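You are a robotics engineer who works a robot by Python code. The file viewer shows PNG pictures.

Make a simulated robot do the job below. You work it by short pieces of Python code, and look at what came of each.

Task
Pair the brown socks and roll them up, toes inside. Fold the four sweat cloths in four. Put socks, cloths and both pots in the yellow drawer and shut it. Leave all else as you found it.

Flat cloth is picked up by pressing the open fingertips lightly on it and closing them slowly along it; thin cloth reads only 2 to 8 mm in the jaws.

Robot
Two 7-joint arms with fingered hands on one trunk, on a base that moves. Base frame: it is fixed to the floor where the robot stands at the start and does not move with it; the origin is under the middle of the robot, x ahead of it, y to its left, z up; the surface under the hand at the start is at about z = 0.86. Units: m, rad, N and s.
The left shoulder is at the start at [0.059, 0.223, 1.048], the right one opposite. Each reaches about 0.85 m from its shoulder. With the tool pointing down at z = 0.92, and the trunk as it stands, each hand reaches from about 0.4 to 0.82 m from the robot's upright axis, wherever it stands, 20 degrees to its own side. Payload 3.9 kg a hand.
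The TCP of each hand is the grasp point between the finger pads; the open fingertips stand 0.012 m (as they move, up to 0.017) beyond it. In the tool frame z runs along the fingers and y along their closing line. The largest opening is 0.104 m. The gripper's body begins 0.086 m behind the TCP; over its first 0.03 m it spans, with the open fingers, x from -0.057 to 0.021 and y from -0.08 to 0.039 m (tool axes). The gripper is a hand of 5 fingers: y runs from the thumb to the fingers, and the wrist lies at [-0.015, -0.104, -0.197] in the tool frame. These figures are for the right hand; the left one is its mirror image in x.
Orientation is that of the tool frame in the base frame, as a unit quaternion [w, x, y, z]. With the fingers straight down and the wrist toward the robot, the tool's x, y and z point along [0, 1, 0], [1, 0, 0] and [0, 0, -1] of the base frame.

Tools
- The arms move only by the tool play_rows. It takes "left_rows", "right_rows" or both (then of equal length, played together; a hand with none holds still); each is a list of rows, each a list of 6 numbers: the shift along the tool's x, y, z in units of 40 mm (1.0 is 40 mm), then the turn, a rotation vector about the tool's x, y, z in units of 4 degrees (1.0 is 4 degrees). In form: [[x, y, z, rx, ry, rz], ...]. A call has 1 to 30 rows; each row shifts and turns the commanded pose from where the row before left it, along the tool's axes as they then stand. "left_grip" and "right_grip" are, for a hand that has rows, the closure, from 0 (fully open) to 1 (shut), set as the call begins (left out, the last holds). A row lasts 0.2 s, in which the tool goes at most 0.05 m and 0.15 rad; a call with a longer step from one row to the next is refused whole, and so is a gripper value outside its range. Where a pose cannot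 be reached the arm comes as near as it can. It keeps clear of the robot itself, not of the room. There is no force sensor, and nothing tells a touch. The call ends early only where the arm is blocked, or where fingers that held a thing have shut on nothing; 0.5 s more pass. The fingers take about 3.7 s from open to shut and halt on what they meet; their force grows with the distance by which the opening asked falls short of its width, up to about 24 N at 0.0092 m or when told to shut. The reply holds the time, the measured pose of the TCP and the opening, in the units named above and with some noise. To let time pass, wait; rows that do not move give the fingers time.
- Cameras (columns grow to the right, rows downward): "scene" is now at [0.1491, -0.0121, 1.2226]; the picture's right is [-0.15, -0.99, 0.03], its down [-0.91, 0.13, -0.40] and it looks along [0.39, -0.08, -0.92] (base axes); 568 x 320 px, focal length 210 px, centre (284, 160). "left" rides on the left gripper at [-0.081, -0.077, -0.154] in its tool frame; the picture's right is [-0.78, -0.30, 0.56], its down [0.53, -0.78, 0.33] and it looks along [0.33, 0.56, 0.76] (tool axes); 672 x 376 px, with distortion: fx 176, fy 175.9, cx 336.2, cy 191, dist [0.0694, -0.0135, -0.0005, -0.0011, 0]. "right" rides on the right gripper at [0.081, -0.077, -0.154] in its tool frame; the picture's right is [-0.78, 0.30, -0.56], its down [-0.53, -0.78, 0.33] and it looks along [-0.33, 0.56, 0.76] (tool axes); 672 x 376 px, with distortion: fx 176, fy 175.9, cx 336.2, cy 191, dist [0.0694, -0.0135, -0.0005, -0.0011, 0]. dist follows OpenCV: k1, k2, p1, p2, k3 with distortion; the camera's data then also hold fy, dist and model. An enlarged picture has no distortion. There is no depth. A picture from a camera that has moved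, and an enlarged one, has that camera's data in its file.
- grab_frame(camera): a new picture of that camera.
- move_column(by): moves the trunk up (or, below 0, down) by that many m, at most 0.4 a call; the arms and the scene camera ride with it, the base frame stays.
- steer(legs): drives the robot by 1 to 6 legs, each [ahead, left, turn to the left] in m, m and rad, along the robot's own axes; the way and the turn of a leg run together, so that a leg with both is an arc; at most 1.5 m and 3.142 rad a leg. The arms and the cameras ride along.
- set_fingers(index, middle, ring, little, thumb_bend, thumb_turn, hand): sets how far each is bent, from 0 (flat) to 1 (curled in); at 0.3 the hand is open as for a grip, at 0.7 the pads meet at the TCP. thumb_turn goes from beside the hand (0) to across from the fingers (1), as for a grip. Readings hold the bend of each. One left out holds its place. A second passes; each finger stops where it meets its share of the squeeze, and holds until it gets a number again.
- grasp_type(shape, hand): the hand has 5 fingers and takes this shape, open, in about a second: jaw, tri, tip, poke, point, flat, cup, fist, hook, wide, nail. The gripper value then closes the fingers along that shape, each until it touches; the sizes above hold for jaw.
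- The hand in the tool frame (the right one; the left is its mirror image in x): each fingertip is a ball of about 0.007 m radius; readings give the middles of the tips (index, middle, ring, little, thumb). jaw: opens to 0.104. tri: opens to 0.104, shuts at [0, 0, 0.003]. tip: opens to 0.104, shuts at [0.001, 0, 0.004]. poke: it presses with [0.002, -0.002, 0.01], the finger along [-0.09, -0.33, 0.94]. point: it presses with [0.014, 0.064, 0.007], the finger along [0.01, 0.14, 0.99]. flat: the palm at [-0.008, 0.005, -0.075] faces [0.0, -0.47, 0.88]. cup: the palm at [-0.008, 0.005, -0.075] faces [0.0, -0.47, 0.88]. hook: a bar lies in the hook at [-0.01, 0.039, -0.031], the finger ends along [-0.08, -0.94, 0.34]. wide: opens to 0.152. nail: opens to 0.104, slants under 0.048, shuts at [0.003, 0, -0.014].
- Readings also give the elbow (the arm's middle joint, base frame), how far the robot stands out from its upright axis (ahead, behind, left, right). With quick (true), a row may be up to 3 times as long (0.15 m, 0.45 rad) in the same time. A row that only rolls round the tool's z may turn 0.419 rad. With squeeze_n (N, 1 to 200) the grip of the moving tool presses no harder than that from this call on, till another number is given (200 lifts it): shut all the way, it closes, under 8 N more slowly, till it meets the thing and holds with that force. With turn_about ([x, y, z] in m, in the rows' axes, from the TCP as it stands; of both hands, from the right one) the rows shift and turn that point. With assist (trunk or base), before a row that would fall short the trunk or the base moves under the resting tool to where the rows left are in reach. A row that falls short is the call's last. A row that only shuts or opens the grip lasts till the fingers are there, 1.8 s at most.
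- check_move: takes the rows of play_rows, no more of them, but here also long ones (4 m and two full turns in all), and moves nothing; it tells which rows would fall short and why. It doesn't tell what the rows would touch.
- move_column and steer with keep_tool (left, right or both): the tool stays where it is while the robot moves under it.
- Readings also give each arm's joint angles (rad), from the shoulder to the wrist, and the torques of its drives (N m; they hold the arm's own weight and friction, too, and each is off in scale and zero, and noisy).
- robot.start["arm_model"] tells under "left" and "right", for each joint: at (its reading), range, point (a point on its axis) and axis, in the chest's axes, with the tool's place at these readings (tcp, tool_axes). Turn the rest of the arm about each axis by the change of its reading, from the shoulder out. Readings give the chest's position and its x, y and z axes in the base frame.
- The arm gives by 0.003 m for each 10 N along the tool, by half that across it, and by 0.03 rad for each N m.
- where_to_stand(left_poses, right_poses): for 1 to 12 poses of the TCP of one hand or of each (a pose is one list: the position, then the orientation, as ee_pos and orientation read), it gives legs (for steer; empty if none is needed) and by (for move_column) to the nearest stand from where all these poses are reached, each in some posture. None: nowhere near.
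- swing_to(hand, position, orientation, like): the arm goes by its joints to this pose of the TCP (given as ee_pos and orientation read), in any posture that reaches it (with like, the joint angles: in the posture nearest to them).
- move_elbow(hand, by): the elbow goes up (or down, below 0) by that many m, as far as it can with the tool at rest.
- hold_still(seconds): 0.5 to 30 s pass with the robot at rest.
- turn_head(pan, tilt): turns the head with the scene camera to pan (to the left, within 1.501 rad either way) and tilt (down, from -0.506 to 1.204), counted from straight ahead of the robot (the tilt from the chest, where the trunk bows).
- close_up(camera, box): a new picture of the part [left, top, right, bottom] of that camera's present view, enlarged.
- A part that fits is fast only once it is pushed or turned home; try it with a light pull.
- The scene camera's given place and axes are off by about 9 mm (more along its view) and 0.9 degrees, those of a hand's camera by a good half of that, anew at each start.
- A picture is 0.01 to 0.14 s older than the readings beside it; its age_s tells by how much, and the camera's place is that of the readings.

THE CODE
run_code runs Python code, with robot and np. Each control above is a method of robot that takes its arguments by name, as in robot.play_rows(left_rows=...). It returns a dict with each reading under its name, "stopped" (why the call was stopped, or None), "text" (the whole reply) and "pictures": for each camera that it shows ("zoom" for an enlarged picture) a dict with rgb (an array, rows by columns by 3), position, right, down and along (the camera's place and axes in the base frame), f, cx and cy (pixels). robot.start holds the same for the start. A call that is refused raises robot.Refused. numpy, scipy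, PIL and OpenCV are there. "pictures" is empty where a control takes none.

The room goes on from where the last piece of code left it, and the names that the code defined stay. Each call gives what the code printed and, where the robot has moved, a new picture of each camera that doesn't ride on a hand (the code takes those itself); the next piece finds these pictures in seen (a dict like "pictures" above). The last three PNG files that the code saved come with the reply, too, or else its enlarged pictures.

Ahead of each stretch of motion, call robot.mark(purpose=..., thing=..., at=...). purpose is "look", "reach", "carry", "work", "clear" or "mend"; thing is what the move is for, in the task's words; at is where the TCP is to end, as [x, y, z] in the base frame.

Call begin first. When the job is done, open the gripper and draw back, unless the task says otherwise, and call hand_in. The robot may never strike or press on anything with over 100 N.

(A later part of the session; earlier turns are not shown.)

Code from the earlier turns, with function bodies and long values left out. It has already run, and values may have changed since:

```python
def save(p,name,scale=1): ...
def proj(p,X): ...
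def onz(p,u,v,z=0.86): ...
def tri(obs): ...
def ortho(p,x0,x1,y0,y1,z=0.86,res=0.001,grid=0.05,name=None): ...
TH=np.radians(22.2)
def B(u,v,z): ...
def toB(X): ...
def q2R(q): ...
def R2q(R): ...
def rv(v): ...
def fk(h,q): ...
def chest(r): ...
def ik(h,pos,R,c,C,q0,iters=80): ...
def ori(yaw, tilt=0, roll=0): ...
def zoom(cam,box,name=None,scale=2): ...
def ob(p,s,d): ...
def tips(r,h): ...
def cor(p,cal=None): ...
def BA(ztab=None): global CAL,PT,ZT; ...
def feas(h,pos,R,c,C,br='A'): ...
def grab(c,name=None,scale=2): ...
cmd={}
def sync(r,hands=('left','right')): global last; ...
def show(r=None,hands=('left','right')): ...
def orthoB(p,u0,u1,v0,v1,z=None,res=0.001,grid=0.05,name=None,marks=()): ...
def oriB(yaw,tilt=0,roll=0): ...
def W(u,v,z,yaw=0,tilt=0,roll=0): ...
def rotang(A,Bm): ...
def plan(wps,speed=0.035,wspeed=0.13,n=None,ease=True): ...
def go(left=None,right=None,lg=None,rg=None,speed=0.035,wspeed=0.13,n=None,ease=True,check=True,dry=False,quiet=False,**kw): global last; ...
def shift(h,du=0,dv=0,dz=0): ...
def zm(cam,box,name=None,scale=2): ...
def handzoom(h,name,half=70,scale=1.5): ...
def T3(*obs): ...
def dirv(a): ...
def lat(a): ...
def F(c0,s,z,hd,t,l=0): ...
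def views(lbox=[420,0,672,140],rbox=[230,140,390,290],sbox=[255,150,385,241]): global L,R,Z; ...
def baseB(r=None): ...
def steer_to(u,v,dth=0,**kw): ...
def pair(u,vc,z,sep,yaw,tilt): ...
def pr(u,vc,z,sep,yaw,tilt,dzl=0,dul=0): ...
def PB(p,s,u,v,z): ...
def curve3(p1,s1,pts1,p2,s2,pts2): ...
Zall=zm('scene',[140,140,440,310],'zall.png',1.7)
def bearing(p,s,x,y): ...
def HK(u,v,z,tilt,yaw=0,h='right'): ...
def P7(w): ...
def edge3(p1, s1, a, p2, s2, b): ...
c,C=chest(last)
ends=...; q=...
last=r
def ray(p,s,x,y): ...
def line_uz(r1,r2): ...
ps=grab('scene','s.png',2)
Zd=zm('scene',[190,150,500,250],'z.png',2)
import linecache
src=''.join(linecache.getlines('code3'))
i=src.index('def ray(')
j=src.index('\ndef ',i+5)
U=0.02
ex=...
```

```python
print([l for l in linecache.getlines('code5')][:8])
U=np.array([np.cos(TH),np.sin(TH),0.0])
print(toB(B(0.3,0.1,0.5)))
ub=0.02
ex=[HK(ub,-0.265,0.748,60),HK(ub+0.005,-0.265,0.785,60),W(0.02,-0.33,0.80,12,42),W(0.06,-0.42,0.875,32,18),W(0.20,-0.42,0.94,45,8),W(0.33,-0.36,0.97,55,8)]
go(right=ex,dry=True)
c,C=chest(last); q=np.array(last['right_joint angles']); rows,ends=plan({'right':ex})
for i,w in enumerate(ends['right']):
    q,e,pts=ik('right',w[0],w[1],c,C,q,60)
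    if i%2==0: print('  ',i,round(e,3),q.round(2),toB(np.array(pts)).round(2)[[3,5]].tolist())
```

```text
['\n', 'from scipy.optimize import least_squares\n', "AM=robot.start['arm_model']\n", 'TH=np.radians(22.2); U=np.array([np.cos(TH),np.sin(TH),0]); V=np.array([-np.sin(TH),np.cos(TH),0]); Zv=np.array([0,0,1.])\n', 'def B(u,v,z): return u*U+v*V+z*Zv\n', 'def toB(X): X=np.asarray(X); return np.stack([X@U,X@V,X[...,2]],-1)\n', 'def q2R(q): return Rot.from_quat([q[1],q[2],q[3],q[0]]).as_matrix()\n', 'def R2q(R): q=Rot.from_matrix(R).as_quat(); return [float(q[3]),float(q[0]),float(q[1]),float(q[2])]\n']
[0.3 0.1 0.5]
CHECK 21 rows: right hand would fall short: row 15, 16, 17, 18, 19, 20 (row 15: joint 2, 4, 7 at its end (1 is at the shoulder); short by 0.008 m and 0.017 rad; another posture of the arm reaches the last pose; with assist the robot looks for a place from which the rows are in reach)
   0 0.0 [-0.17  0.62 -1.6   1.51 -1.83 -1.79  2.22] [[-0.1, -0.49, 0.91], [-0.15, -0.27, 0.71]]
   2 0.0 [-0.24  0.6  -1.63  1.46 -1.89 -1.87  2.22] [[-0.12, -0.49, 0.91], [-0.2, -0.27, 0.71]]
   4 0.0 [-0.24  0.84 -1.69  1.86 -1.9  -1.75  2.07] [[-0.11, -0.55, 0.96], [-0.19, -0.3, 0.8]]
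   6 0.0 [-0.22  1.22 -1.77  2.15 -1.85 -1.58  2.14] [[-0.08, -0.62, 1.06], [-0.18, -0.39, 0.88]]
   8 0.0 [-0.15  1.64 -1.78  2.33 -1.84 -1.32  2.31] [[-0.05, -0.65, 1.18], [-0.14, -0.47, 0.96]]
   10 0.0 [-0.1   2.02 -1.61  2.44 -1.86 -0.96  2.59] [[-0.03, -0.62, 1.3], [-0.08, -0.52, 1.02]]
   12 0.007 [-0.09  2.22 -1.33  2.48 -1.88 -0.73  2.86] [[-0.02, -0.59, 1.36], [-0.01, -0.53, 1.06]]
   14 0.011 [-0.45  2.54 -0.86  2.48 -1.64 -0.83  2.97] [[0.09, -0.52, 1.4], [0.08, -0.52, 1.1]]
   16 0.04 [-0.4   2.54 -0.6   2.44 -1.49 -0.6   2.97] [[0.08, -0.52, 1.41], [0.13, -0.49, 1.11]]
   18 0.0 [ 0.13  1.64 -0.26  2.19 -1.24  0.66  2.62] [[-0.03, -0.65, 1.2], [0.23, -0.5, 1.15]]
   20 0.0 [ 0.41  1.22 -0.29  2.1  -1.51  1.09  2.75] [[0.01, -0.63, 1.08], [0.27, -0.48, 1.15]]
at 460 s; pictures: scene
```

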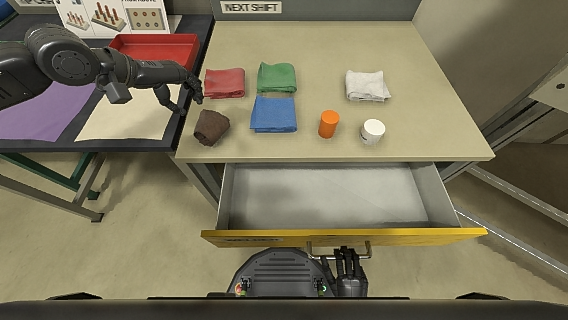

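```python
def simq(h,path,step=2,q=None):
    c,C=chest(last); q=np.array(last[h+'_joint angles']) if q is None else q; rows,ends=plan({h:path})
    for i,w in enumerate(ends[h]):
        q,e,pts=ik(h,w[0],w[1],c,C,q,60)
        if i%step==0 or i==len(ends[h])-1: print('  ',i,round(e,3),q.round(2),toB(np.array(pts)).round(2)[[3,5]].tolist())
head=[HK(ub,-0.265,0.748,60),HK(ub+0.005,-0.265,0.785,60)]
cands={'a':[W(0.035,-0.33,0.865,5,60),W(0.20,-0.42,0.875,12,48),W(0.30,-0.42,0.91,25,24),W(0.39,-0.36,0.96,30,3)],
'b':[W(0.035,-0.36,0.865,10,60),W(0.19,-0.50,0.875,15,48),W(0.32,-0.50,0.92,20,22),W(0.39,-0.37,0.96,25,3)],
'c':[W(0.035,-0.30,0.865,0,62),W(0.22,-0.33,0.88,0,55),W(0.32,-0.36,0.925,10,32),W(0.39,-0.36,0.965,25,3)]}
for k,p in cands.items():
    print(k); go(right=head+p,dry=True); simq('right',head+p,3)
```

```text
a
CHECK 22 rows: every row is in reach
   0 0.0 [-0.17  0.62 -1.6   1.51 -1.83 -1.79  2.22] [[-0.1, -0.49, 0.91], [-0.15, -0.27, 0.71]]
   3 0.0 [-0.24  0.68 -1.65  1.64 -1.92 -1.85  2.11] [[-0.12, -0.51, 0.92], [-0.19, -0.27, 0.75]]
   6 0.0 [-0.26  1.01 -1.72  2.07 -2.05 -1.82  2.  ] [[-0.11, -0.59, 1.0], [-0.19, -0.33, 0.85]]
   9 0.0 [-0.2   1.31 -1.72  2.2  -1.98 -1.76  2.18] [[-0.07, -0.63, 1.08], [-0.16, -0.41, 0.89]]
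   12 0.0 [ 0.04  1.59 -1.55  2.28 -1.68 -1.38  2.47] [[-0.05, -0.65, 1.17], [-0.04, -0.47, 0.92]]
   15 0.0 [ 0.26  1.78 -1.26  2.34 -1.33 -0.7   2.52] [[-0.05, -0.64, 1.23], [0.08, -0.5, 1.0]]
   18 0.0 [-0.35  1.96 -0.21  2.23 -0.28 -0.19  1.93] [[0.02, -0.62, 1.28], [0.2, -0.49, 1.09]]
   21 0.0 [-0.58  2.48  0.08  2.06  0.01 -0.03  2.11] [[0.12, -0.52, 1.38], [0.3, -0.43, 1.15]]
b
CHECK 24 rows: every row is in reach
   0 0.0 [-0.17  0.62 -1.6   1.51 -1.84 -1.79  2.22] [[-0.1, -0.49, 0.91], [-0.15, -0.27, 0.71]]
   3 0.0 [-0.24  0.68 -1.65  1.65 -1.93 -1.85  2.11] [[-0.12, -0.51, 0.92], [-0.19, -0.27, 0.75]]
   6 0.0 [-0.24  1.06 -1.73  2.04 -2.06 -1.81  2.07] [[-0.1, -0.6, 1.01], [-0.19, -0.36, 0.85]]
   9 0.0 [-0.2   1.4  -1.75  2.11 -2.03 -1.8   2.33] [[-0.07, -0.64, 1.11], [-0.17, -0.45, 0.89]]
   12 0.0 [-0.03  1.69 -1.61  2.09 -1.83 -1.54  2.73] [[-0.05, -0.65, 1.2], [-0.08, -0.55, 0.91]]
   15 0.0 [ 0.12  1.85 -1.33  2.14 -1.67 -0.99  2.91] [[-0.05, -0.64, 1.25], [0.04, -0.57, 0.97]]
   18 0.0 [ 0.65  1.8  -1.16  2.09 -1.5   0.01  2.97] [[-0.07, -0.64, 1.23], [0.17, -0.57, 1.07]]
   21 0.0 [-0.5   2.37 -0.12  2.08 -0.93 -0.15  2.97] [[0.09, -0.55, 1.37], [0.26, -0.49, 1.13]]
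   23 0.004 [-0.56  2.54  0.01  2.06 -0.75 -0.08  2.97] [[0.12, -0.51, 1.39], [0.29, -0.44, 1.15]]
c
CHECK 22 rows: every row is in reach
   0 0.0 [-0.17  0.62 -1.6   1.51 -1.84 -1.79  2.22] [[-0.1, -0.49, 0.91], [-0.15, -0.27, 0.71]]
   3 0.0 [-0.24  0.68 -1.65  1.65 -1.93 -1.85  2.11] [[-0.12, -0.51, 0.92], [-0.19, -0.27, 0.75]]
   6 0.0 [-0.28  0.94 -1.7   2.07 -2.08 -1.85  1.92] [[-0.11, -0.57, 0.98], [-0.19, -0.31, 0.85]]
   9 0.0 [-0.2   1.08 -1.66  2.24 -1.95 -1.76  1.94] [[-0.09, -0.6, 1.01], [-0.14, -0.33, 0.88]]
   12 0.0 [ 0.07  1.18 -1.48  2.36 -1.51 -1.49  1.96] [[-0.04, -0.61, 1.04], [-0.01, -0.34, 0.9]]
   15 0.003 [ 0.44  1.48 -1.24  2.48 -0.69 -0.94  1.85] [[-0.02, -0.64, 1.14], [0.11, -0.4, 1.01]]
   18 0.0 [ 0.86  1.41 -1.07  2.32  0.62 -0.76  0.91] [[0.01, -0.64, 1.14], [0.22, -0.42, 1.11]]
   21 0.0 [ 1.1   1.23 -1.06  2.09  1.18 -1.02  0.42] [[0.07, -0.62, 1.13], [0.29, -0.42, 1.16]]
at 460 s; pictures: scene
```

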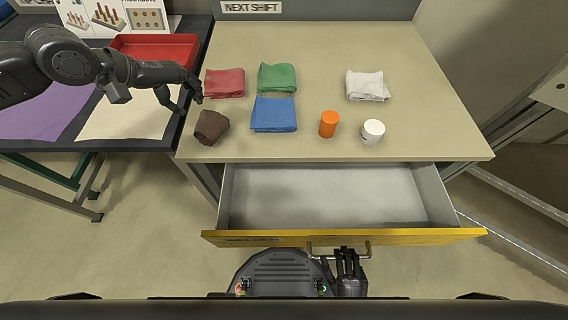

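```python
go(right=[HK(0.02,-0.265,0.748,60)],speed=0.011)
ps=grab('scene','s.png',2); print(toB(tips(last,'right')).round(4))
print('front top',PB(ps,2,403,520,0.829))
```

```text
t 462.1 stopped None base [-0.0165, -0.1108, 0.378] chest [-0.0372, -0.1183, 1.1804] pitch 1.8
right uvz [ 0.0341 -0.2539  0.6992] err mm [6.7 1.1 0.5] rot err [ 0.6  0.2 -0. ] gap 0.0351 bend [0.57, 0.53, 0.55, 0.95, 0.76, 0.13]
   tipz [0.7377 0.7361 0.7359 0.7176 0.7647] q [-0.346, 0.599, -1.452, 1.47, -1.97, -1.761, 2.258] tau [-10.59, 5.58, -4.0, 1.35, 0.24, -0.44, -0.16] elbow [-0.15 -0.49  0.92]
[[ 0.0377 -0.2454  0.7377]
 [ 0.0445 -0.2639  0.7361]
 [ 0.0391 -0.2819  0.7359]
 [-0.0236 -0.2908  0.7176]
 [ 0.0225 -0.2044  0.7647]]
front top [0.0815 0.083  0.829 ]
at 462 s; pictures: scene, s.png
```

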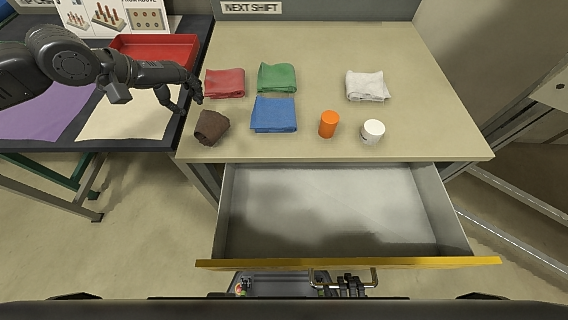

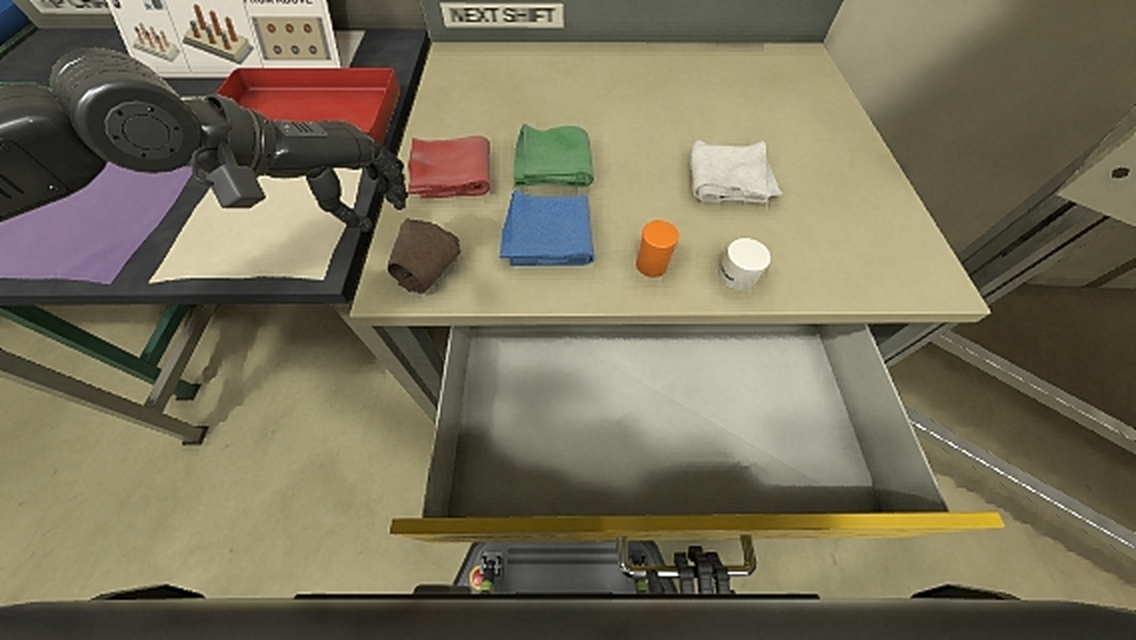

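```python
Zs=zm('scene',[175,95,255,155],'z.png',1.7); Zp=zm('scene',[305,100,395,155],'z2.png',1.7); L=grab('left','l.png',1.5)
```

```text
at 462 s; pictures: z.png, z2.png, l.png
```

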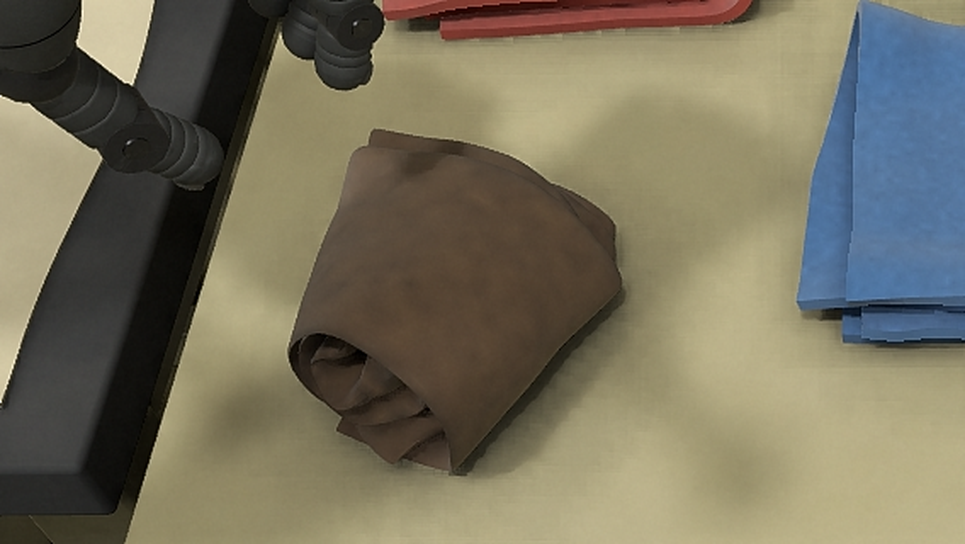

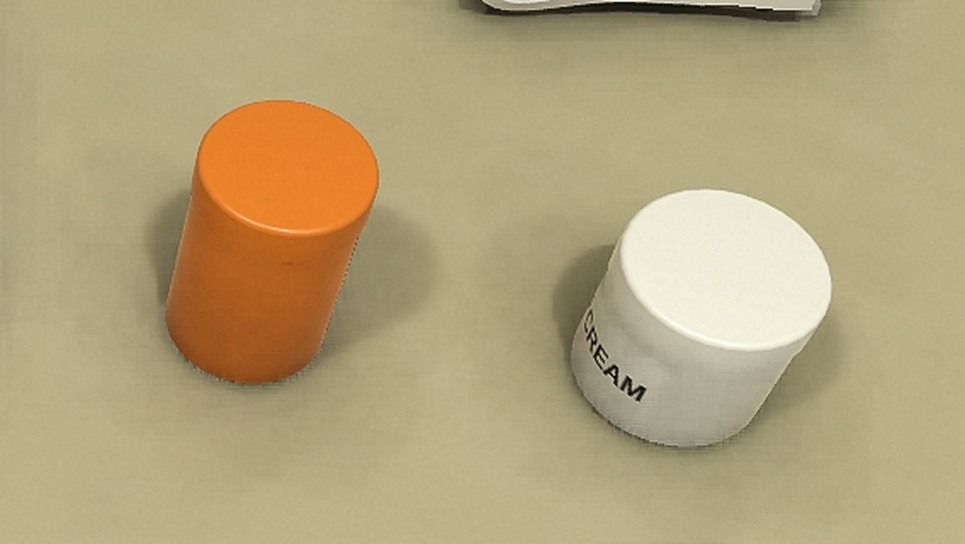

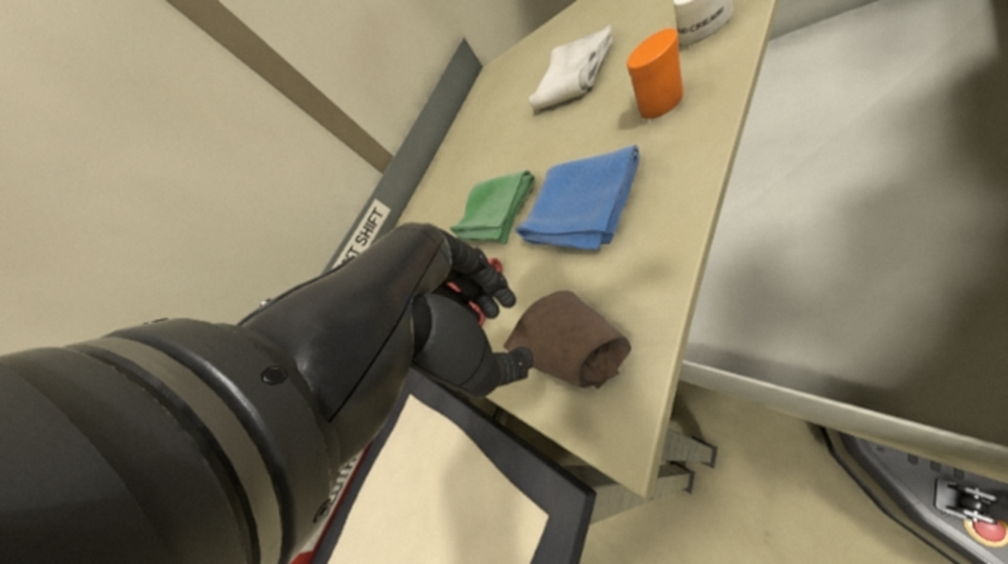

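```python
Lz=zm('left',[320,180,440,270],'l.png',1.5)
orthoB(Zs,0.35,0.53,0.02,0.20,0.878,0.0003,0.02,'o.png')
for nm,pts,z in [('orange top',[(197,160),(380,178),(285,100),(292,236)],0.931),('white top',[(620,255),(831,285),(712,190),(738,350)],0.911)]:
    P=np.array([PB(Zp,1.7,x,y,z) for x,y in pts]); print(nm,P.round(4).tolist(),P.mean(0).round(4))
print('orange foot',PB(Zp,1.7,243,383,0.861),'white foot',PB(Zp,1.7,680,447,0.861))
print(T3((Zp,1.7,288,168),(Zall,1.7,618,333)),T3((Zp,1.7,725,270),(Zall,1.7,805,375)))
# drawer floor and wall from two views
print('left wall top',PB(L,1.5,683,362,0.805),PB(L,1.5,1000,450,0.805),'right floor edge',[PB(L,1.5,770,40,z) for z in (0.665,0.675,0.685)])
```

```text
orange top [[0.4209, -0.2072, 0.931], [0.4141, -0.2563, 0.931], [0.4431, -0.2341, 0.931], [0.3937, -0.2297, 0.931]] [ 0.418  -0.2318  0.931 ]
white top [[0.4035, -0.3263, 0.911], [0.3925, -0.3824, 0.911], [0.4272, -0.3576, 0.911], [0.3702, -0.3513, 0.911]] [ 0.3984 -0.3544  0.911 ]
orange foot [ 0.3975 -0.2296  0.861 ] white foot [ 0.3734 -0.3543  0.861 ]
(array([ 0.4206, -0.2326,  0.9281]), [0.0001, 0.0001]) (array([ 0.4002, -0.356 ,  0.9083]), [0.0, 0.0])
left wall top [0.3397 0.079  0.805 ] [0.1876 0.0791 0.805 ] right floor edge [array([ 0.3626, -0.59  ,  0.665 ]), array([ 0.361, -0.574,  0.675]), array([ 0.3593, -0.5581,  0.685 ])]
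at 462 s; pictures: l.png, o.png
```

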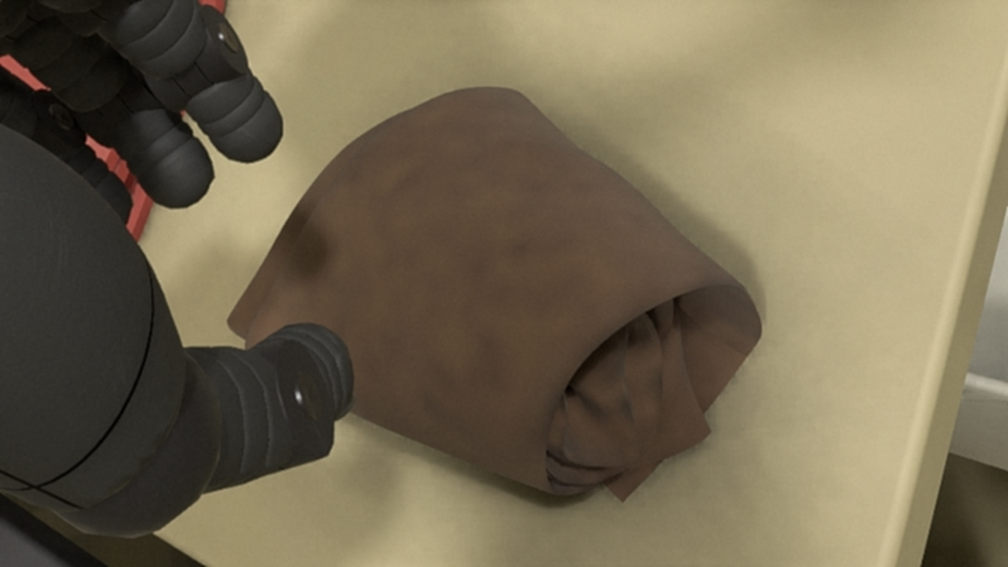

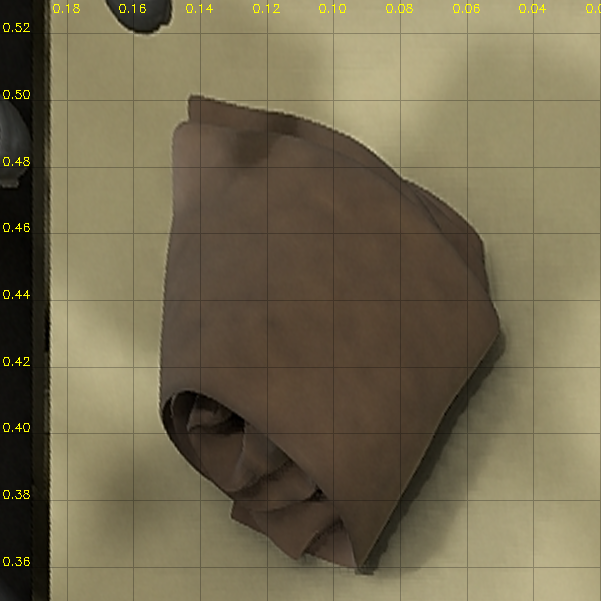

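```python
robot.mark(purpose='clear',thing='yellow drawer handle',at=HK(0.02,-0.265,0.79,60)[0].tolist())
go(right=[HK(0.028,-0.265,0.751,60),HK(0.028,-0.265,0.772,60),HK(0.022,-0.268,0.792,60)],speed=0.016,ease=False)
Z0=zm('scene',[290,240,400,305],'z0.png',1.5)
pr=[W(0.022,-0.295,0.872,0,62),W(0.22,-0.325,0.89,0,55),W(0.32,-0.355,0.93,10,32),W(0.392,-0.355,0.965,25,3)]
pl=[W(0.414,0.121,0.972,-62,6),W(0.417,0.118,0.962,-80,4),W(0.419,0.115,0.952,-95,3),W(0.42,0.113,0.94,-106,2)]
print(go(left=pl,right=pr,dry=True)); simq('left',pl,5); simq('right',pr,3)
```

```text
t 463.4 stopped None base [-0.0166, -0.1109, 0.378] chest [-0.0383, -0.1197, 1.1802] pitch 1.8
right uvz [ 0.0296 -0.2576  0.7417] err mm [ 0.2  0.4 -1. ] rot err [-0.1  0.   0.1] gap 0.0353 bend [0.59, 0.53, 0.58, 0.95, 0.76, 0.13]
   tipz [0.7785 0.7788 0.7762 0.7593 0.8042] q [-0.379, 0.681, -1.464, 1.648, -2.014, -1.759, 2.154] tau [-4.37, 3.23, -1.24, 4.16, -0.95, -0.78, 0.04] elbow [-0.15 -0.51  0.93]
CHECK 20 rows: right hand would fall short: row 14, 15, 16, 17, 18, 19 (row 14: joint 4 at its end (1 is at the shoulder); short by 0.031 m and 0.122 rad; another posture of the arm reaches the last pose; with assist the robot looks for a place from which the rows are in reach)
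False
   0 0.0 [ 1.61  1.19 -1.64  1.94  1.62 -0.74 -0.11] [[0.1, 0.42, 1.18], [0.34, 0.23, 1.16]]
   5 0.0 [ 1.53  1.03 -1.56  1.62  2.09 -1.04 -0.93] [[0.15, 0.39, 1.17], [0.41, 0.24, 1.15]]
   10 0.0 [ 1.49  0.84 -1.54  1.36  2.18 -1.36 -1.41] [[0.2, 0.35, 1.15], [0.47, 0.22, 1.13]]
   0 0.0 [-0.39  0.72 -1.47  1.72 -2.03 -1.76  2.12] [[-0.15, -0.52, 0.94], [-0.2, -0.28, 0.77]]
   3 0.0 [-0.47  0.94 -1.51  2.08 -2.15 -1.77  1.95] [[-0.15, -0.57, 1.0], [-0.2, -0.3, 0.86]]
   6 0.0 [-0.43  1.05 -1.48  2.24 -2.05 -1.7   1.94] [[-0.13, -0.59, 1.02], [-0.16, -0.32, 0.89]]
   9 0.0 [-0.18  1.15 -1.29  2.39 -1.63 -1.46  1.92] [[-0.08, -0.61, 1.03], [-0.04, -0.33, 0.91]]
   12 0.008 [ 0.1   1.38 -1.05  2.48 -0.93 -1.06  1.88] [[-0.03, -0.64, 1.1], [0.08, -0.38, 0.98]]
   15 0.0 [ 0.55  1.42 -0.86  2.4   0.3  -0.76  1.15] [[-0.01, -0.64, 1.13], [0.18, -0.41, 1.08]]
   18 0.0 [ 0.93  1.2  -0.89  2.12  1.09 -1.05  0.45] [[0.06, -0.62, 1.11], [0.28, -0.42, 1.15]]
   19 0.0 [ 0.97  1.17 -0.9   2.08  1.14 -1.1   0.4 ] [[0.07, -0.62, 1.11], [0.29, -0.42, 1.16]]
at 463 s; pictures: scene, z0.png
```

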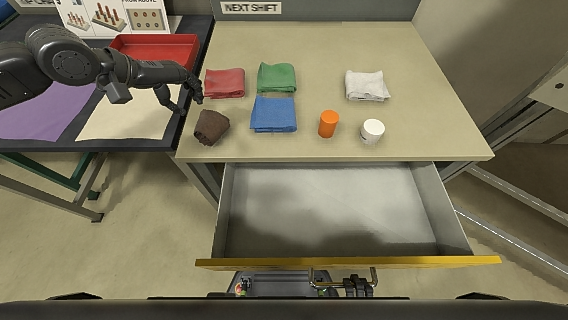

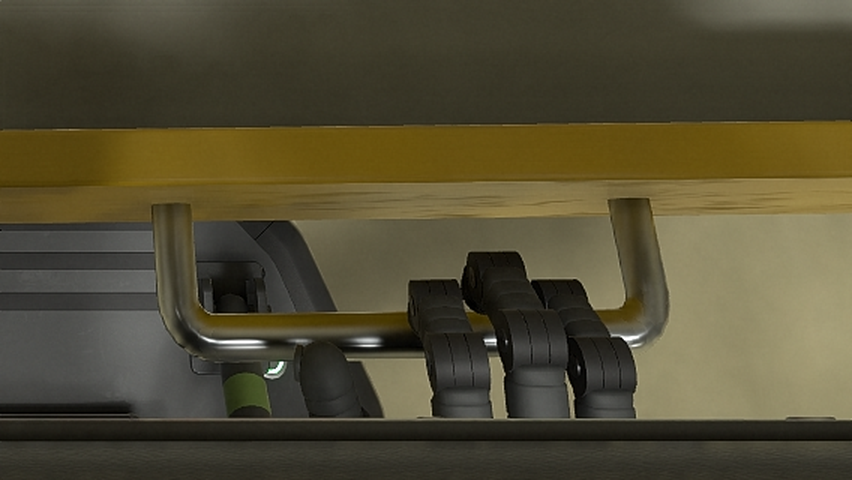

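```python
pr=[W(0.022,-0.29,0.872,0,62),W(0.27,-0.31,0.888,0,58),W(0.375,-0.34,0.945,8,42),W(0.395,-0.355,0.962,25,3)]
ok=go(left=pl,right=pr,dry=True); simq('right',pr,3)
if ok:
    robot.mark(purpose='reach',thing='white pot and sock roll',at=B(0.40,-0.355,0.89).tolist())
    go(left=pl,right=pr,lg=0.0)
    r=robot.grasp_type(shape='jaw',hand='right'); last=r; show()
    R=zm('right',[230,130,410,300],'r.png',1.5); L=zm('left',[262,130,442,300],'l.png',1.5)
```

```text
CHECK 23 rows: every row is in reach
   0 0.0 [-0.39  0.72 -1.47  1.72 -2.03 -1.76  2.12] [[-0.15, -0.52, 0.94], [-0.2, -0.28, 0.77]]
   3 0.0 [-0.47  0.93 -1.51  2.08 -2.15 -1.77  1.94] [[-0.15, -0.57, 0.99], [-0.2, -0.3, 0.86]]
   6 0.0 [-0.43  1.01 -1.48  2.21 -2.08 -1.71  1.92] [[-0.13, -0.59, 1.01], [-0.17, -0.31, 0.88]]
   9 0.0 [-0.2   1.06 -1.31  2.33 -1.72 -1.48  1.9 ] [[-0.08, -0.6, 1.01], [-0.05, -0.32, 0.89]]
   12 0.0 [ 0.06  1.09 -1.13  2.34 -1.28 -1.23  1.85] [[-0.04, -0.6, 1.01], [0.07, -0.33, 0.92]]
   15 0.0 [ 0.41  1.27 -0.96  2.37 -0.51 -0.89  1.64] [[0.0, -0.63, 1.08], [0.17, -0.38, 1.02]]
   18 0.0 [ 0.8   1.33 -1.02  2.29  0.44 -0.76  1.02] [[0.02, -0.63, 1.12], [0.23, -0.41, 1.1]]
   21 0.0 [ 1.08  1.22 -1.07  2.1   1.11 -0.99  0.47] [[0.07, -0.62, 1.12], [0.29, -0.42, 1.15]]
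   22 0.0 [ 1.11  1.2  -1.07  2.07  1.16 -1.03  0.43] [[0.07, -0.62, 1.12], [0.3, -0.42, 1.15]]
t 469.1 stopped None base [-0.0165, -0.1108, 0.378] chest [-0.0351, -0.1196, 1.1802] pitch 1.9
left uvz [0.4216 0.1133 0.9391] err mm [ 1.6  0.3 -0.9] rot err [-0.4 -0.2 -0.1] gap 0.0985 bend [0.3, 0.3, 0.3, 0.3, 0.34, 0.97]
   tipz [0.9382 0.9375 0.9411 0.9612 0.9346] q [1.471, 0.846, -1.503, 1.372, 2.166, -1.372, -1.398] tau [13.81, 2.07, 5.2, 1.05, 0.95, 0.06, -0.11] elbow [0.2  0.35 1.15]
right uvz [ 0.3966 -0.3545  0.9611] err mm [ 1.6  0.5 -0.9] rot err [0.  0.3 0. ] gap 0.0353 bend [0.59, 0.53, 0.58, 0.95, 0.76, 0.13]
   tipz [0.9796 0.9728 0.9785 1.0192 1.0054] q [1.086, 1.199, -1.045, 2.079, 1.155, -1.038, 0.435] tau [11.38, 5.25, 7.59, 1.5, -0.36, 0.65, 0.02] elbow [ 0.08 -0.62  1.12]
t 470.0 stopped None base [-0.0165, -0.1108, 0.378] chest [-0.0352, -0.1196, 1.1802] pitch 1.9
left uvz [0.4214 0.1135 0.939 ] err mm [ 1.4  0.5 -1. ] rot err [-0.4 -0.2 -0.1] gap 0.0985 bend [0.3, 0.3, 0.3, 0.3, 0.34, 0.97]
   tipz [0.9381 0.9374 0.941  0.9611 0.9345] q [1.471, 0.848, -1.503, 1.372, 2.166, -1.37, -1.398] tau [14.68, 1.7, 5.1, 1.68, 0.9, 0.18, -0.03] elbow [0.2  0.35 1.15]
right uvz [ 0.3967 -0.3547  0.9613] err mm [ 1.7  0.3 -0.7] rot err [-0.1  0.3  0. ] gap 0.0949 bend [0.31, 0.32, 0.33, 0.39, 0.33, 0.92]
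   tipz [0.9607 0.9618 0.9641 0.9783 0.9551] q [1.086, 1.201, -1.045, 2.079, 1.155, -1.038, 0.435] tau [10.84, 4.85, 7.55, 1.22, -0.23, 0.69, -0.04] elbow [ 0.08 -0.62  1.12]
at 470 s; pictures: scene, r.png, l.png
```

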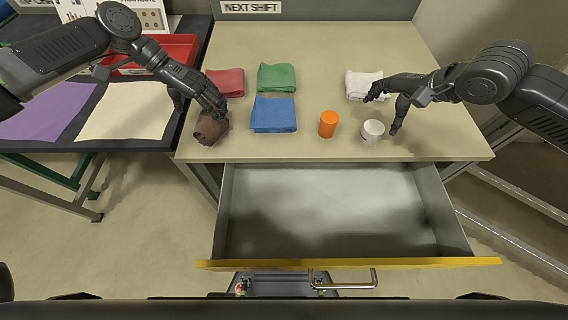

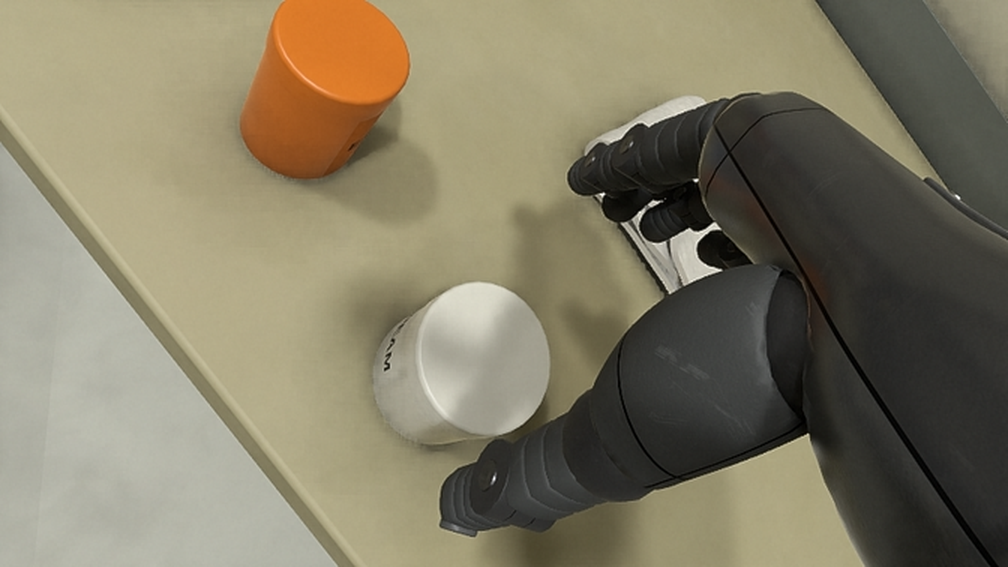

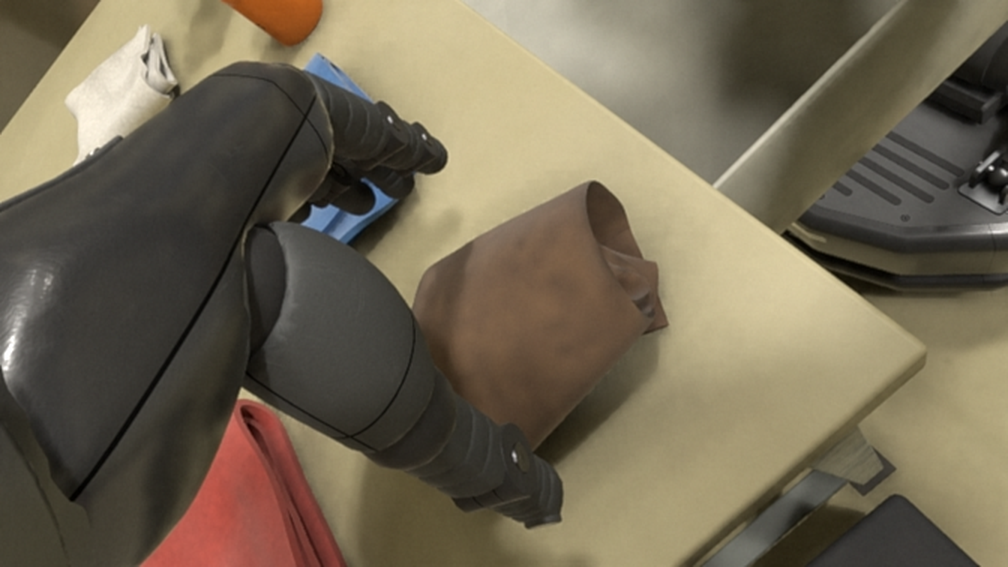

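```python
print('pot',T3((R,1.5,484,359),(Zp,1.7,725,270)))
print('roll sides',[PB(L,1.5,x,y,0.878) for x,y in [(585,183),(500,228),(425,272),(645,330),(590,390),(535,450)]])
Rw=oriB(25,0); pw=B(0.3995,-0.355,0.888)+Rw@np.array([0.003,0,0])
go(left=[W(0.4195,0.112,0.91,-106,1.5),W(0.419,0.112,0.877,-106,1)],right=[(pw+[0,0,0.04],oriB(25,1)),(pw,Rw)],rg=0.2,speed=0.02)
L=zm('left',[262,130,442,300],'l0.png',1.5)
go(left=cmd['left'],right=cmd['right'],lg=0.66,rg=0.62,n=11,ease=False,squeeze_n=12)
R=zm('right',[230,130,410,300],'r.png',1.5); L=zm('left',[262,130,442,300],'l.png',1.5)
```

```text
pot (array([ 0.3998, -0.3563,  0.9081]), [0.0006, 0.0006])
roll sides [array([0.3685, 0.0743, 0.878 ]), array([0.4085, 0.0586, 0.878 ]), array([0.4496, 0.0447, 0.878 ]), array([0.3929, 0.1366, 0.878 ]), array([0.4226, 0.1386, 0.878 ]), array([0.4532, 0.1407, 0.878 ])]
t 471.8 stopped None base [-0.0165, -0.1108, 0.378] chest [-0.0351, -0.1195, 1.1801] pitch 2.0
left uvz [0.4201 0.1122 0.8766] err mm [ 1.1  0.2 -0.4] rot err [-0.3 -0.2 -0.1] gap 0.0985 bend [0.3, 0.3, 0.3, 0.3, 0.34, 0.97]
   tipz [0.8745 0.8739 0.8774 0.8976 0.8733] q [1.382, 0.822, -1.55, 1.34, 2.131, -1.274, -1.471] tau [14.71, 1.65, 5.27, 1.88, 0.74, 0.14, -0.01] elbow [0.2  0.35 1.13]
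right uvz [ 0.3995 -0.3513  0.887 ] err mm [ 1.3  1.  -1. ] rot err [ 0.1 -0.   0. ] gap 0.0853 bend [0.38, 0.38, 0.38, 0.38, 0.37, 0.98]
   tipz [0.8828 0.8828 0.887  0.9025 0.8837] q [0.97, 1.133, -1.114, 2.0, 1.023, -0.963, 0.442] tau [11.27, 5.15, 7.47, 2.19, -0.33, 0.72, 0.0] elbow [ 0.08 -0.61  1.09]
t 475.5 stopped None base [-0.0165, -0.1108, 0.378] chest [-0.0351, -0.1197, 1.1801] pitch 1.9
left uvz [0.4202 0.1126 0.877 ] err mm [1.2 0.6 0. ] rot err [-0.3 -0.2 -0.1] gap 0.0269 bend [0.62, 0.61, 0.65, 0.65, 0.58, 1.0]
   tipz [0.8737 0.8743 0.877  0.8888 0.8728] q [1.384, 0.822, -1.55, 1.34, 2.131, -1.276, -1.471] tau [14.54, 2.46, 5.0, 1.8, 0.65, 0.07, -0.01] elbow [0.2  0.35 1.13]
right uvz [ 0.3998 -0.3518  0.887 ] err mm [ 1.6  0.4 -1. ] rot err [-0.  0.  0.] gap 0.0453 bend [0.53, 0.52, 0.58, 0.59, 0.53, 1.0]
   tipz [0.8838 0.883  0.8861 0.8992 0.8838] q [0.97, 1.133, -1.112, 1.998, 1.023, -0.962, 0.442] tau [11.36, 5.13, 7.83, 2.11, -0.25, 0.68, -0.01] elbow [ 0.08 -0.61  1.09]
at 476 s; pictures: scene, l0.png, r.png, l.png
```

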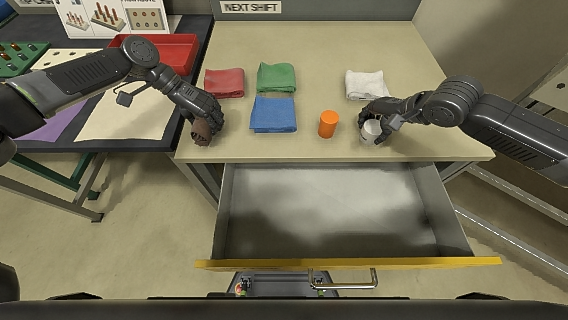

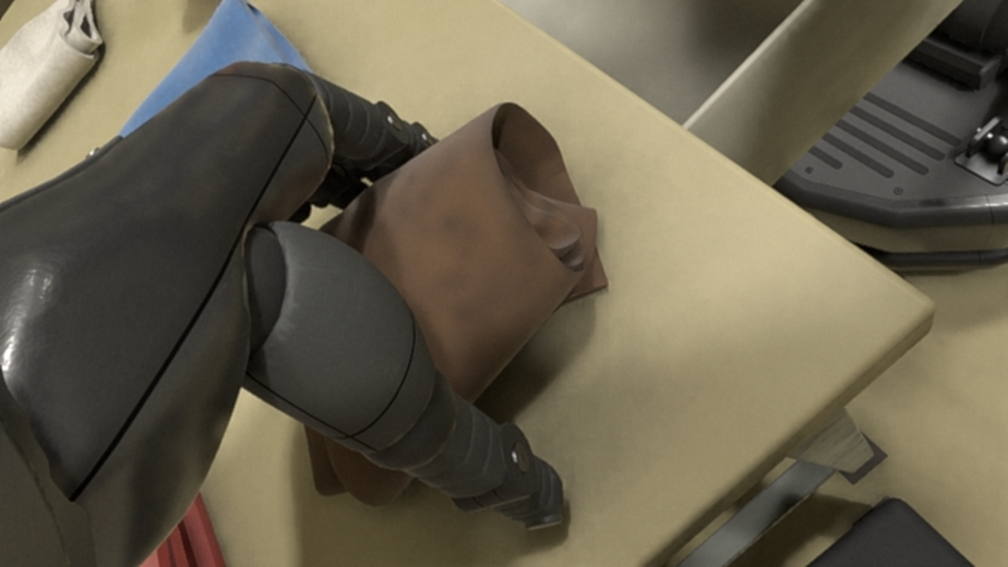

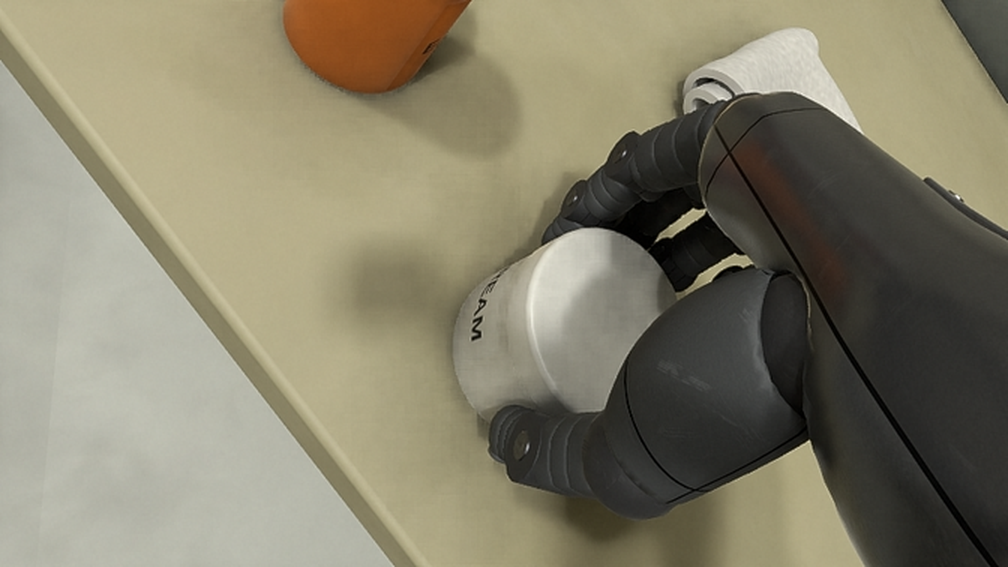

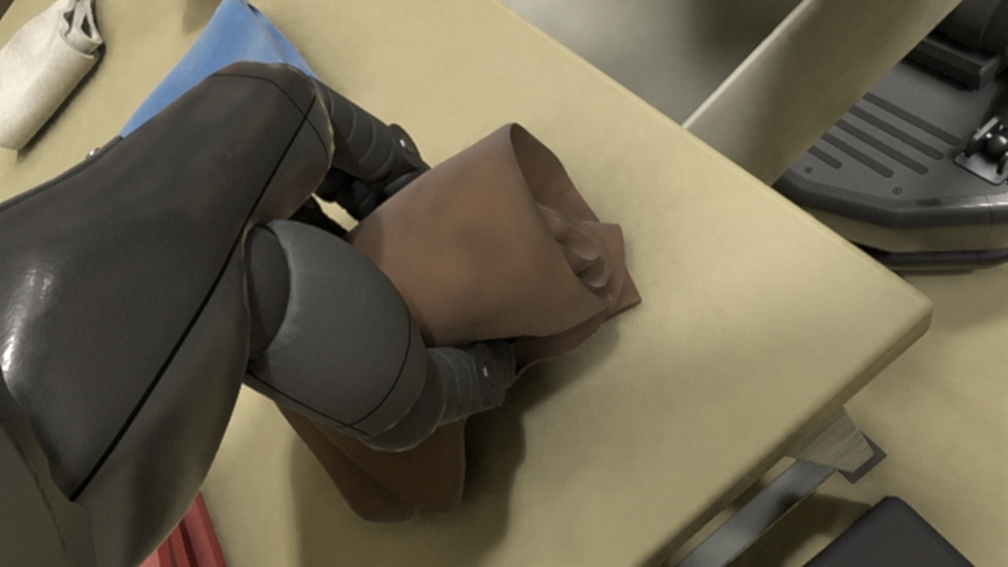

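```python
robot.mark(purpose='carry',thing='sock roll and white pot into the yellow drawer',at=B(0.225,-0.165,0.695).tolist())
pl=[W(0.415,0.108,0.915,-106,1),W(0.33,0.03,0.935,-102,1),W(0.235,-0.09,0.87,-98,1),W(0.22,-0.125,0.775,-96,1)]
pr=[W(0.396,-0.353,0.92,25,0),W(0.32,-0.385,0.935,22,0),W(0.245,-0.42,0.87,16,0),W(0.238,-0.425,0.765,12,0)]
simq('right',pr,3); simq('left',pl,3)
ok=go(left=pl+[W(0.22,-0.165,0.692,-96,1)],right=pr+[W(0.238,-0.425,0.70,10,0)],dry=True)
if ok:
    go(left=pl,right=pr,speed=0.033)
    R=grab('right','r.png',1.5); L=grab('left','l.png',1.5); Z=zm('scene',[220,150,480,280],'z.png',2)
```

```text
0 0.0 [ 0.99  1.14 -1.1   2.01  1.05 -0.99  0.44] [[0.08, -0.61, 1.1], [0.31, -0.41, 1.1]]
   3 0.0 [ 0.97  1.38 -1.06  2.24  1.11 -0.98  0.52] [[0.02, -0.64, 1.14], [0.24, -0.43, 1.13]]
   6 0.0 [ 0.79  1.68 -1.2   2.42  0.83 -0.69  0.76] [[-0.05, -0.65, 1.2], [0.16, -0.46, 1.09]]
   9 0.0 [ 0.69  1.58 -1.41  2.31  0.31 -0.61  1.14] [[-0.03, -0.65, 1.17], [0.14, -0.46, 1.0]]
   11 0.0 [ 0.63  1.49 -1.46  2.22  0.13 -0.6   1.29] [[-0.02, -0.65, 1.14], [0.14, -0.46, 0.96]]
   0 0.0 [ 1.41  0.83 -1.55  1.36  2.13 -1.29 -1.45] [[0.2, 0.35, 1.13], [0.46, 0.21, 1.09]]
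   3 0.0 [ 1.47  0.9  -1.55  1.64  2.1  -1.2  -1.2 ] [[0.18, 0.37, 1.15], [0.42, 0.18, 1.13]]
   6 0.0 [ 1.5   0.89 -1.61  1.98  1.92 -0.98 -0.81] [[0.19, 0.36, 1.15], [0.34, 0.1, 1.12]]
   9 0.0 [ 1.46  0.72 -1.74  2.13  1.57 -0.77 -0.39] [[0.22, 0.32, 1.14], [0.28, 0.03, 1.08]]
   12 0.0 [ 1.31  0.57 -1.83  2.06  1.24 -0.67 -0.15] [[0.24, 0.28, 1.09], [0.25, -0.01, 1.01]]
   14 0.0 [ 1.23  0.52 -1.86  1.98  1.14 -0.63 -0.13] [[0.24, 0.27, 1.06], [0.25, -0.02, 0.97]]
CHECK 17 rows: every row is in reach
t 479.0 stopped None base [-0.0165, -0.1108, 0.378] chest [-0.0359, -0.1213, 1.1804] pitch 1.9
left uvz [ 0.2194 -0.1245  0.7755] err mm [-0.6  0.5  0.5] rot err [0.1 0.1 0.1] gap 0.0268 bend [0.62, 0.61, 0.65, 0.65, 0.58, 1.0]
   tipz [0.7721 0.7727 0.7756 0.7874 0.7714] q [1.216, 0.529, -1.852, 1.986, 1.138, -0.637, -0.138] tau [11.11, -0.34, 4.68, 4.27, -0.2, 1.0, 0.02] elbow [0.23 0.27 1.06]
right uvz [ 0.239  -0.4254  0.7643] err mm [ 1.  -0.4 -0.7] rot err [ 0.1  0.1 -0.1] gap 0.0456 bend [0.54, 0.53, 0.58, 0.59, 0.53, 1.0]
   tipz [0.7604 0.7603 0.7633 0.7764 0.761 ] q [0.635, 1.491, -1.463, 2.222, 0.136, -0.6, 1.281] tau [5.37, 9.79, 5.25, 3.19, -0.37, 0.24, -0.07] elbow [-0.02 -0.65  1.14]
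at 480 s; pictures: scene, r.png, l.png, z.png
```

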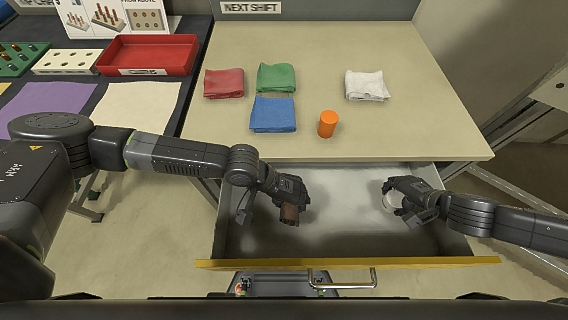

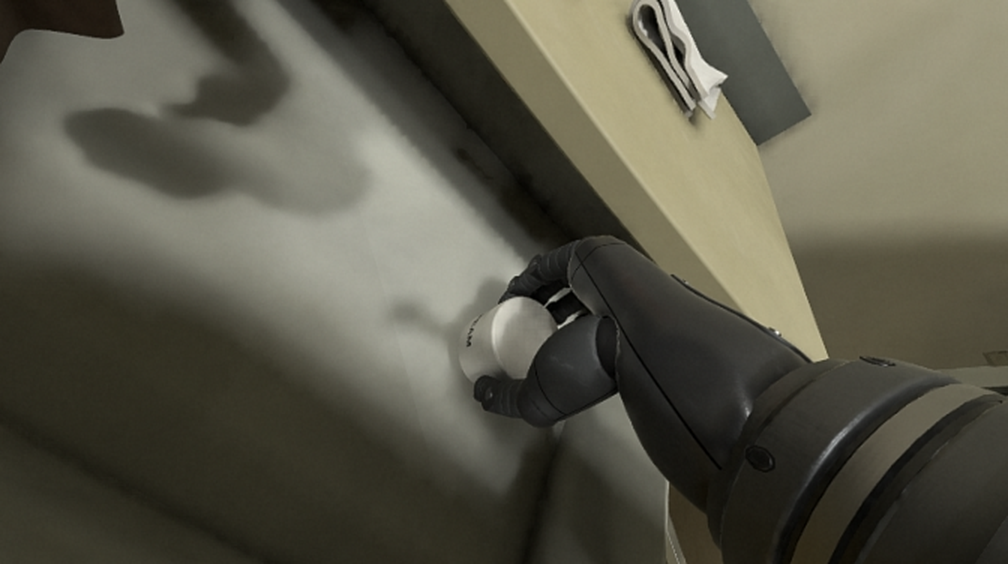

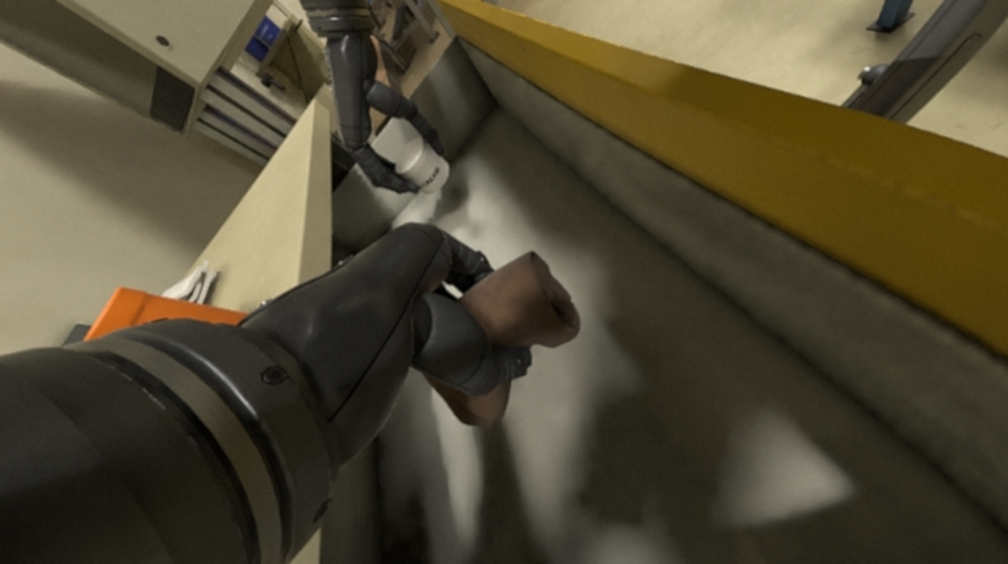

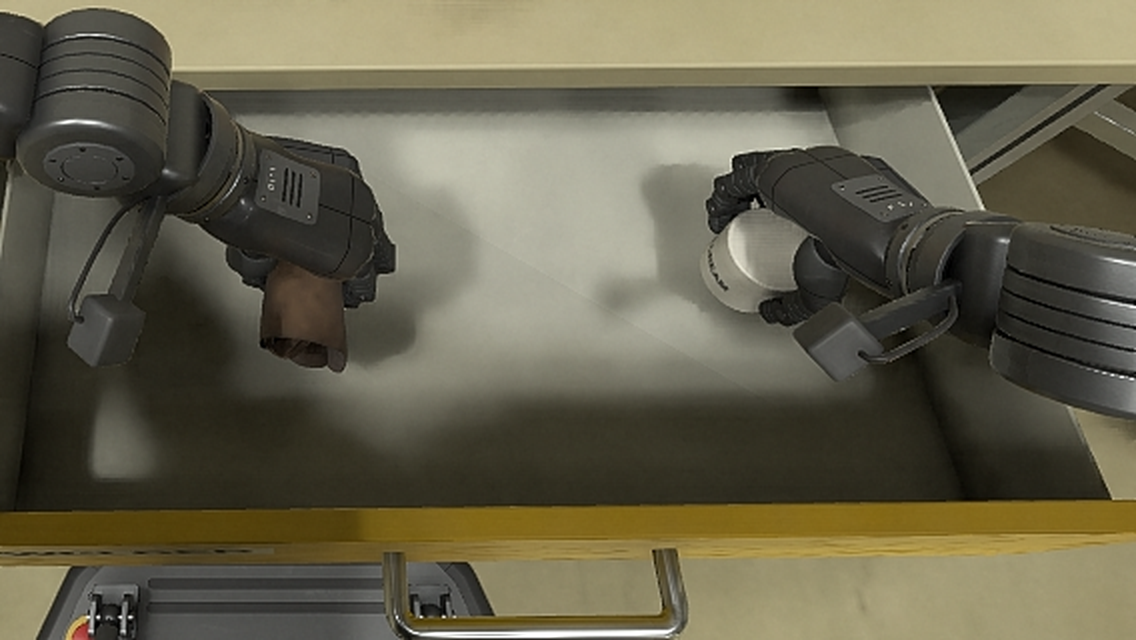

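```python
def rayb(p,s,x,y):
    o_,d_=ray(cor(p),(x+0.5)/s,(y+0.5)/s); return toB(o_),toB(d_)
def line2(r1,r2,ax):
    t=np.linalg.solve(np.c_[r1[1][ax],-r2[1][ax]],(r2[0]-r1[0])[ax]); return (r1[0]+t[0]*r1[1]).round(4),(r2[0]+t[1]*r2[1]).round(4)
Lz=zm('left',[270,10,400,130],'l.png',1.5); Rz=zm('right',[0,0,150,110],'r.png',1.5)
print('right floor edge',line2(rayb(L,1.5,480,125),rayb(Z,2,935,410),[1,2]))
print('front floor edge',line2(rayb(L,1.5,700,282),rayb(R,1.5,150,515),[0,2]),line2(rayb(L,1.5,600,195),rayb(R,1.5,60,455),[0,2]))
print('corner',[PB(L,1.5,497,103,z) for z in (0.67,0.675,0.68)])
```

```text
right floor edge (array([ 0.138 , -0.5759,  0.6735]), array([ 0.1582, -0.5759,  0.6735]))
front floor edge (array([ 0.1574, -0.0311,  0.9463]), array([ 0.1574, -0.3633,  0.9463])) (array([0.168 , 0.0135, 0.9896]), array([ 0.168 , -0.3802,  0.9896]))
corner [array([ 0.0897, -0.5904,  0.67  ]), array([ 0.0909, -0.5798,  0.675 ]), array([ 0.0921, -0.5691,  0.68  ])]
at 480 s; pictures: l.png, r.png
```

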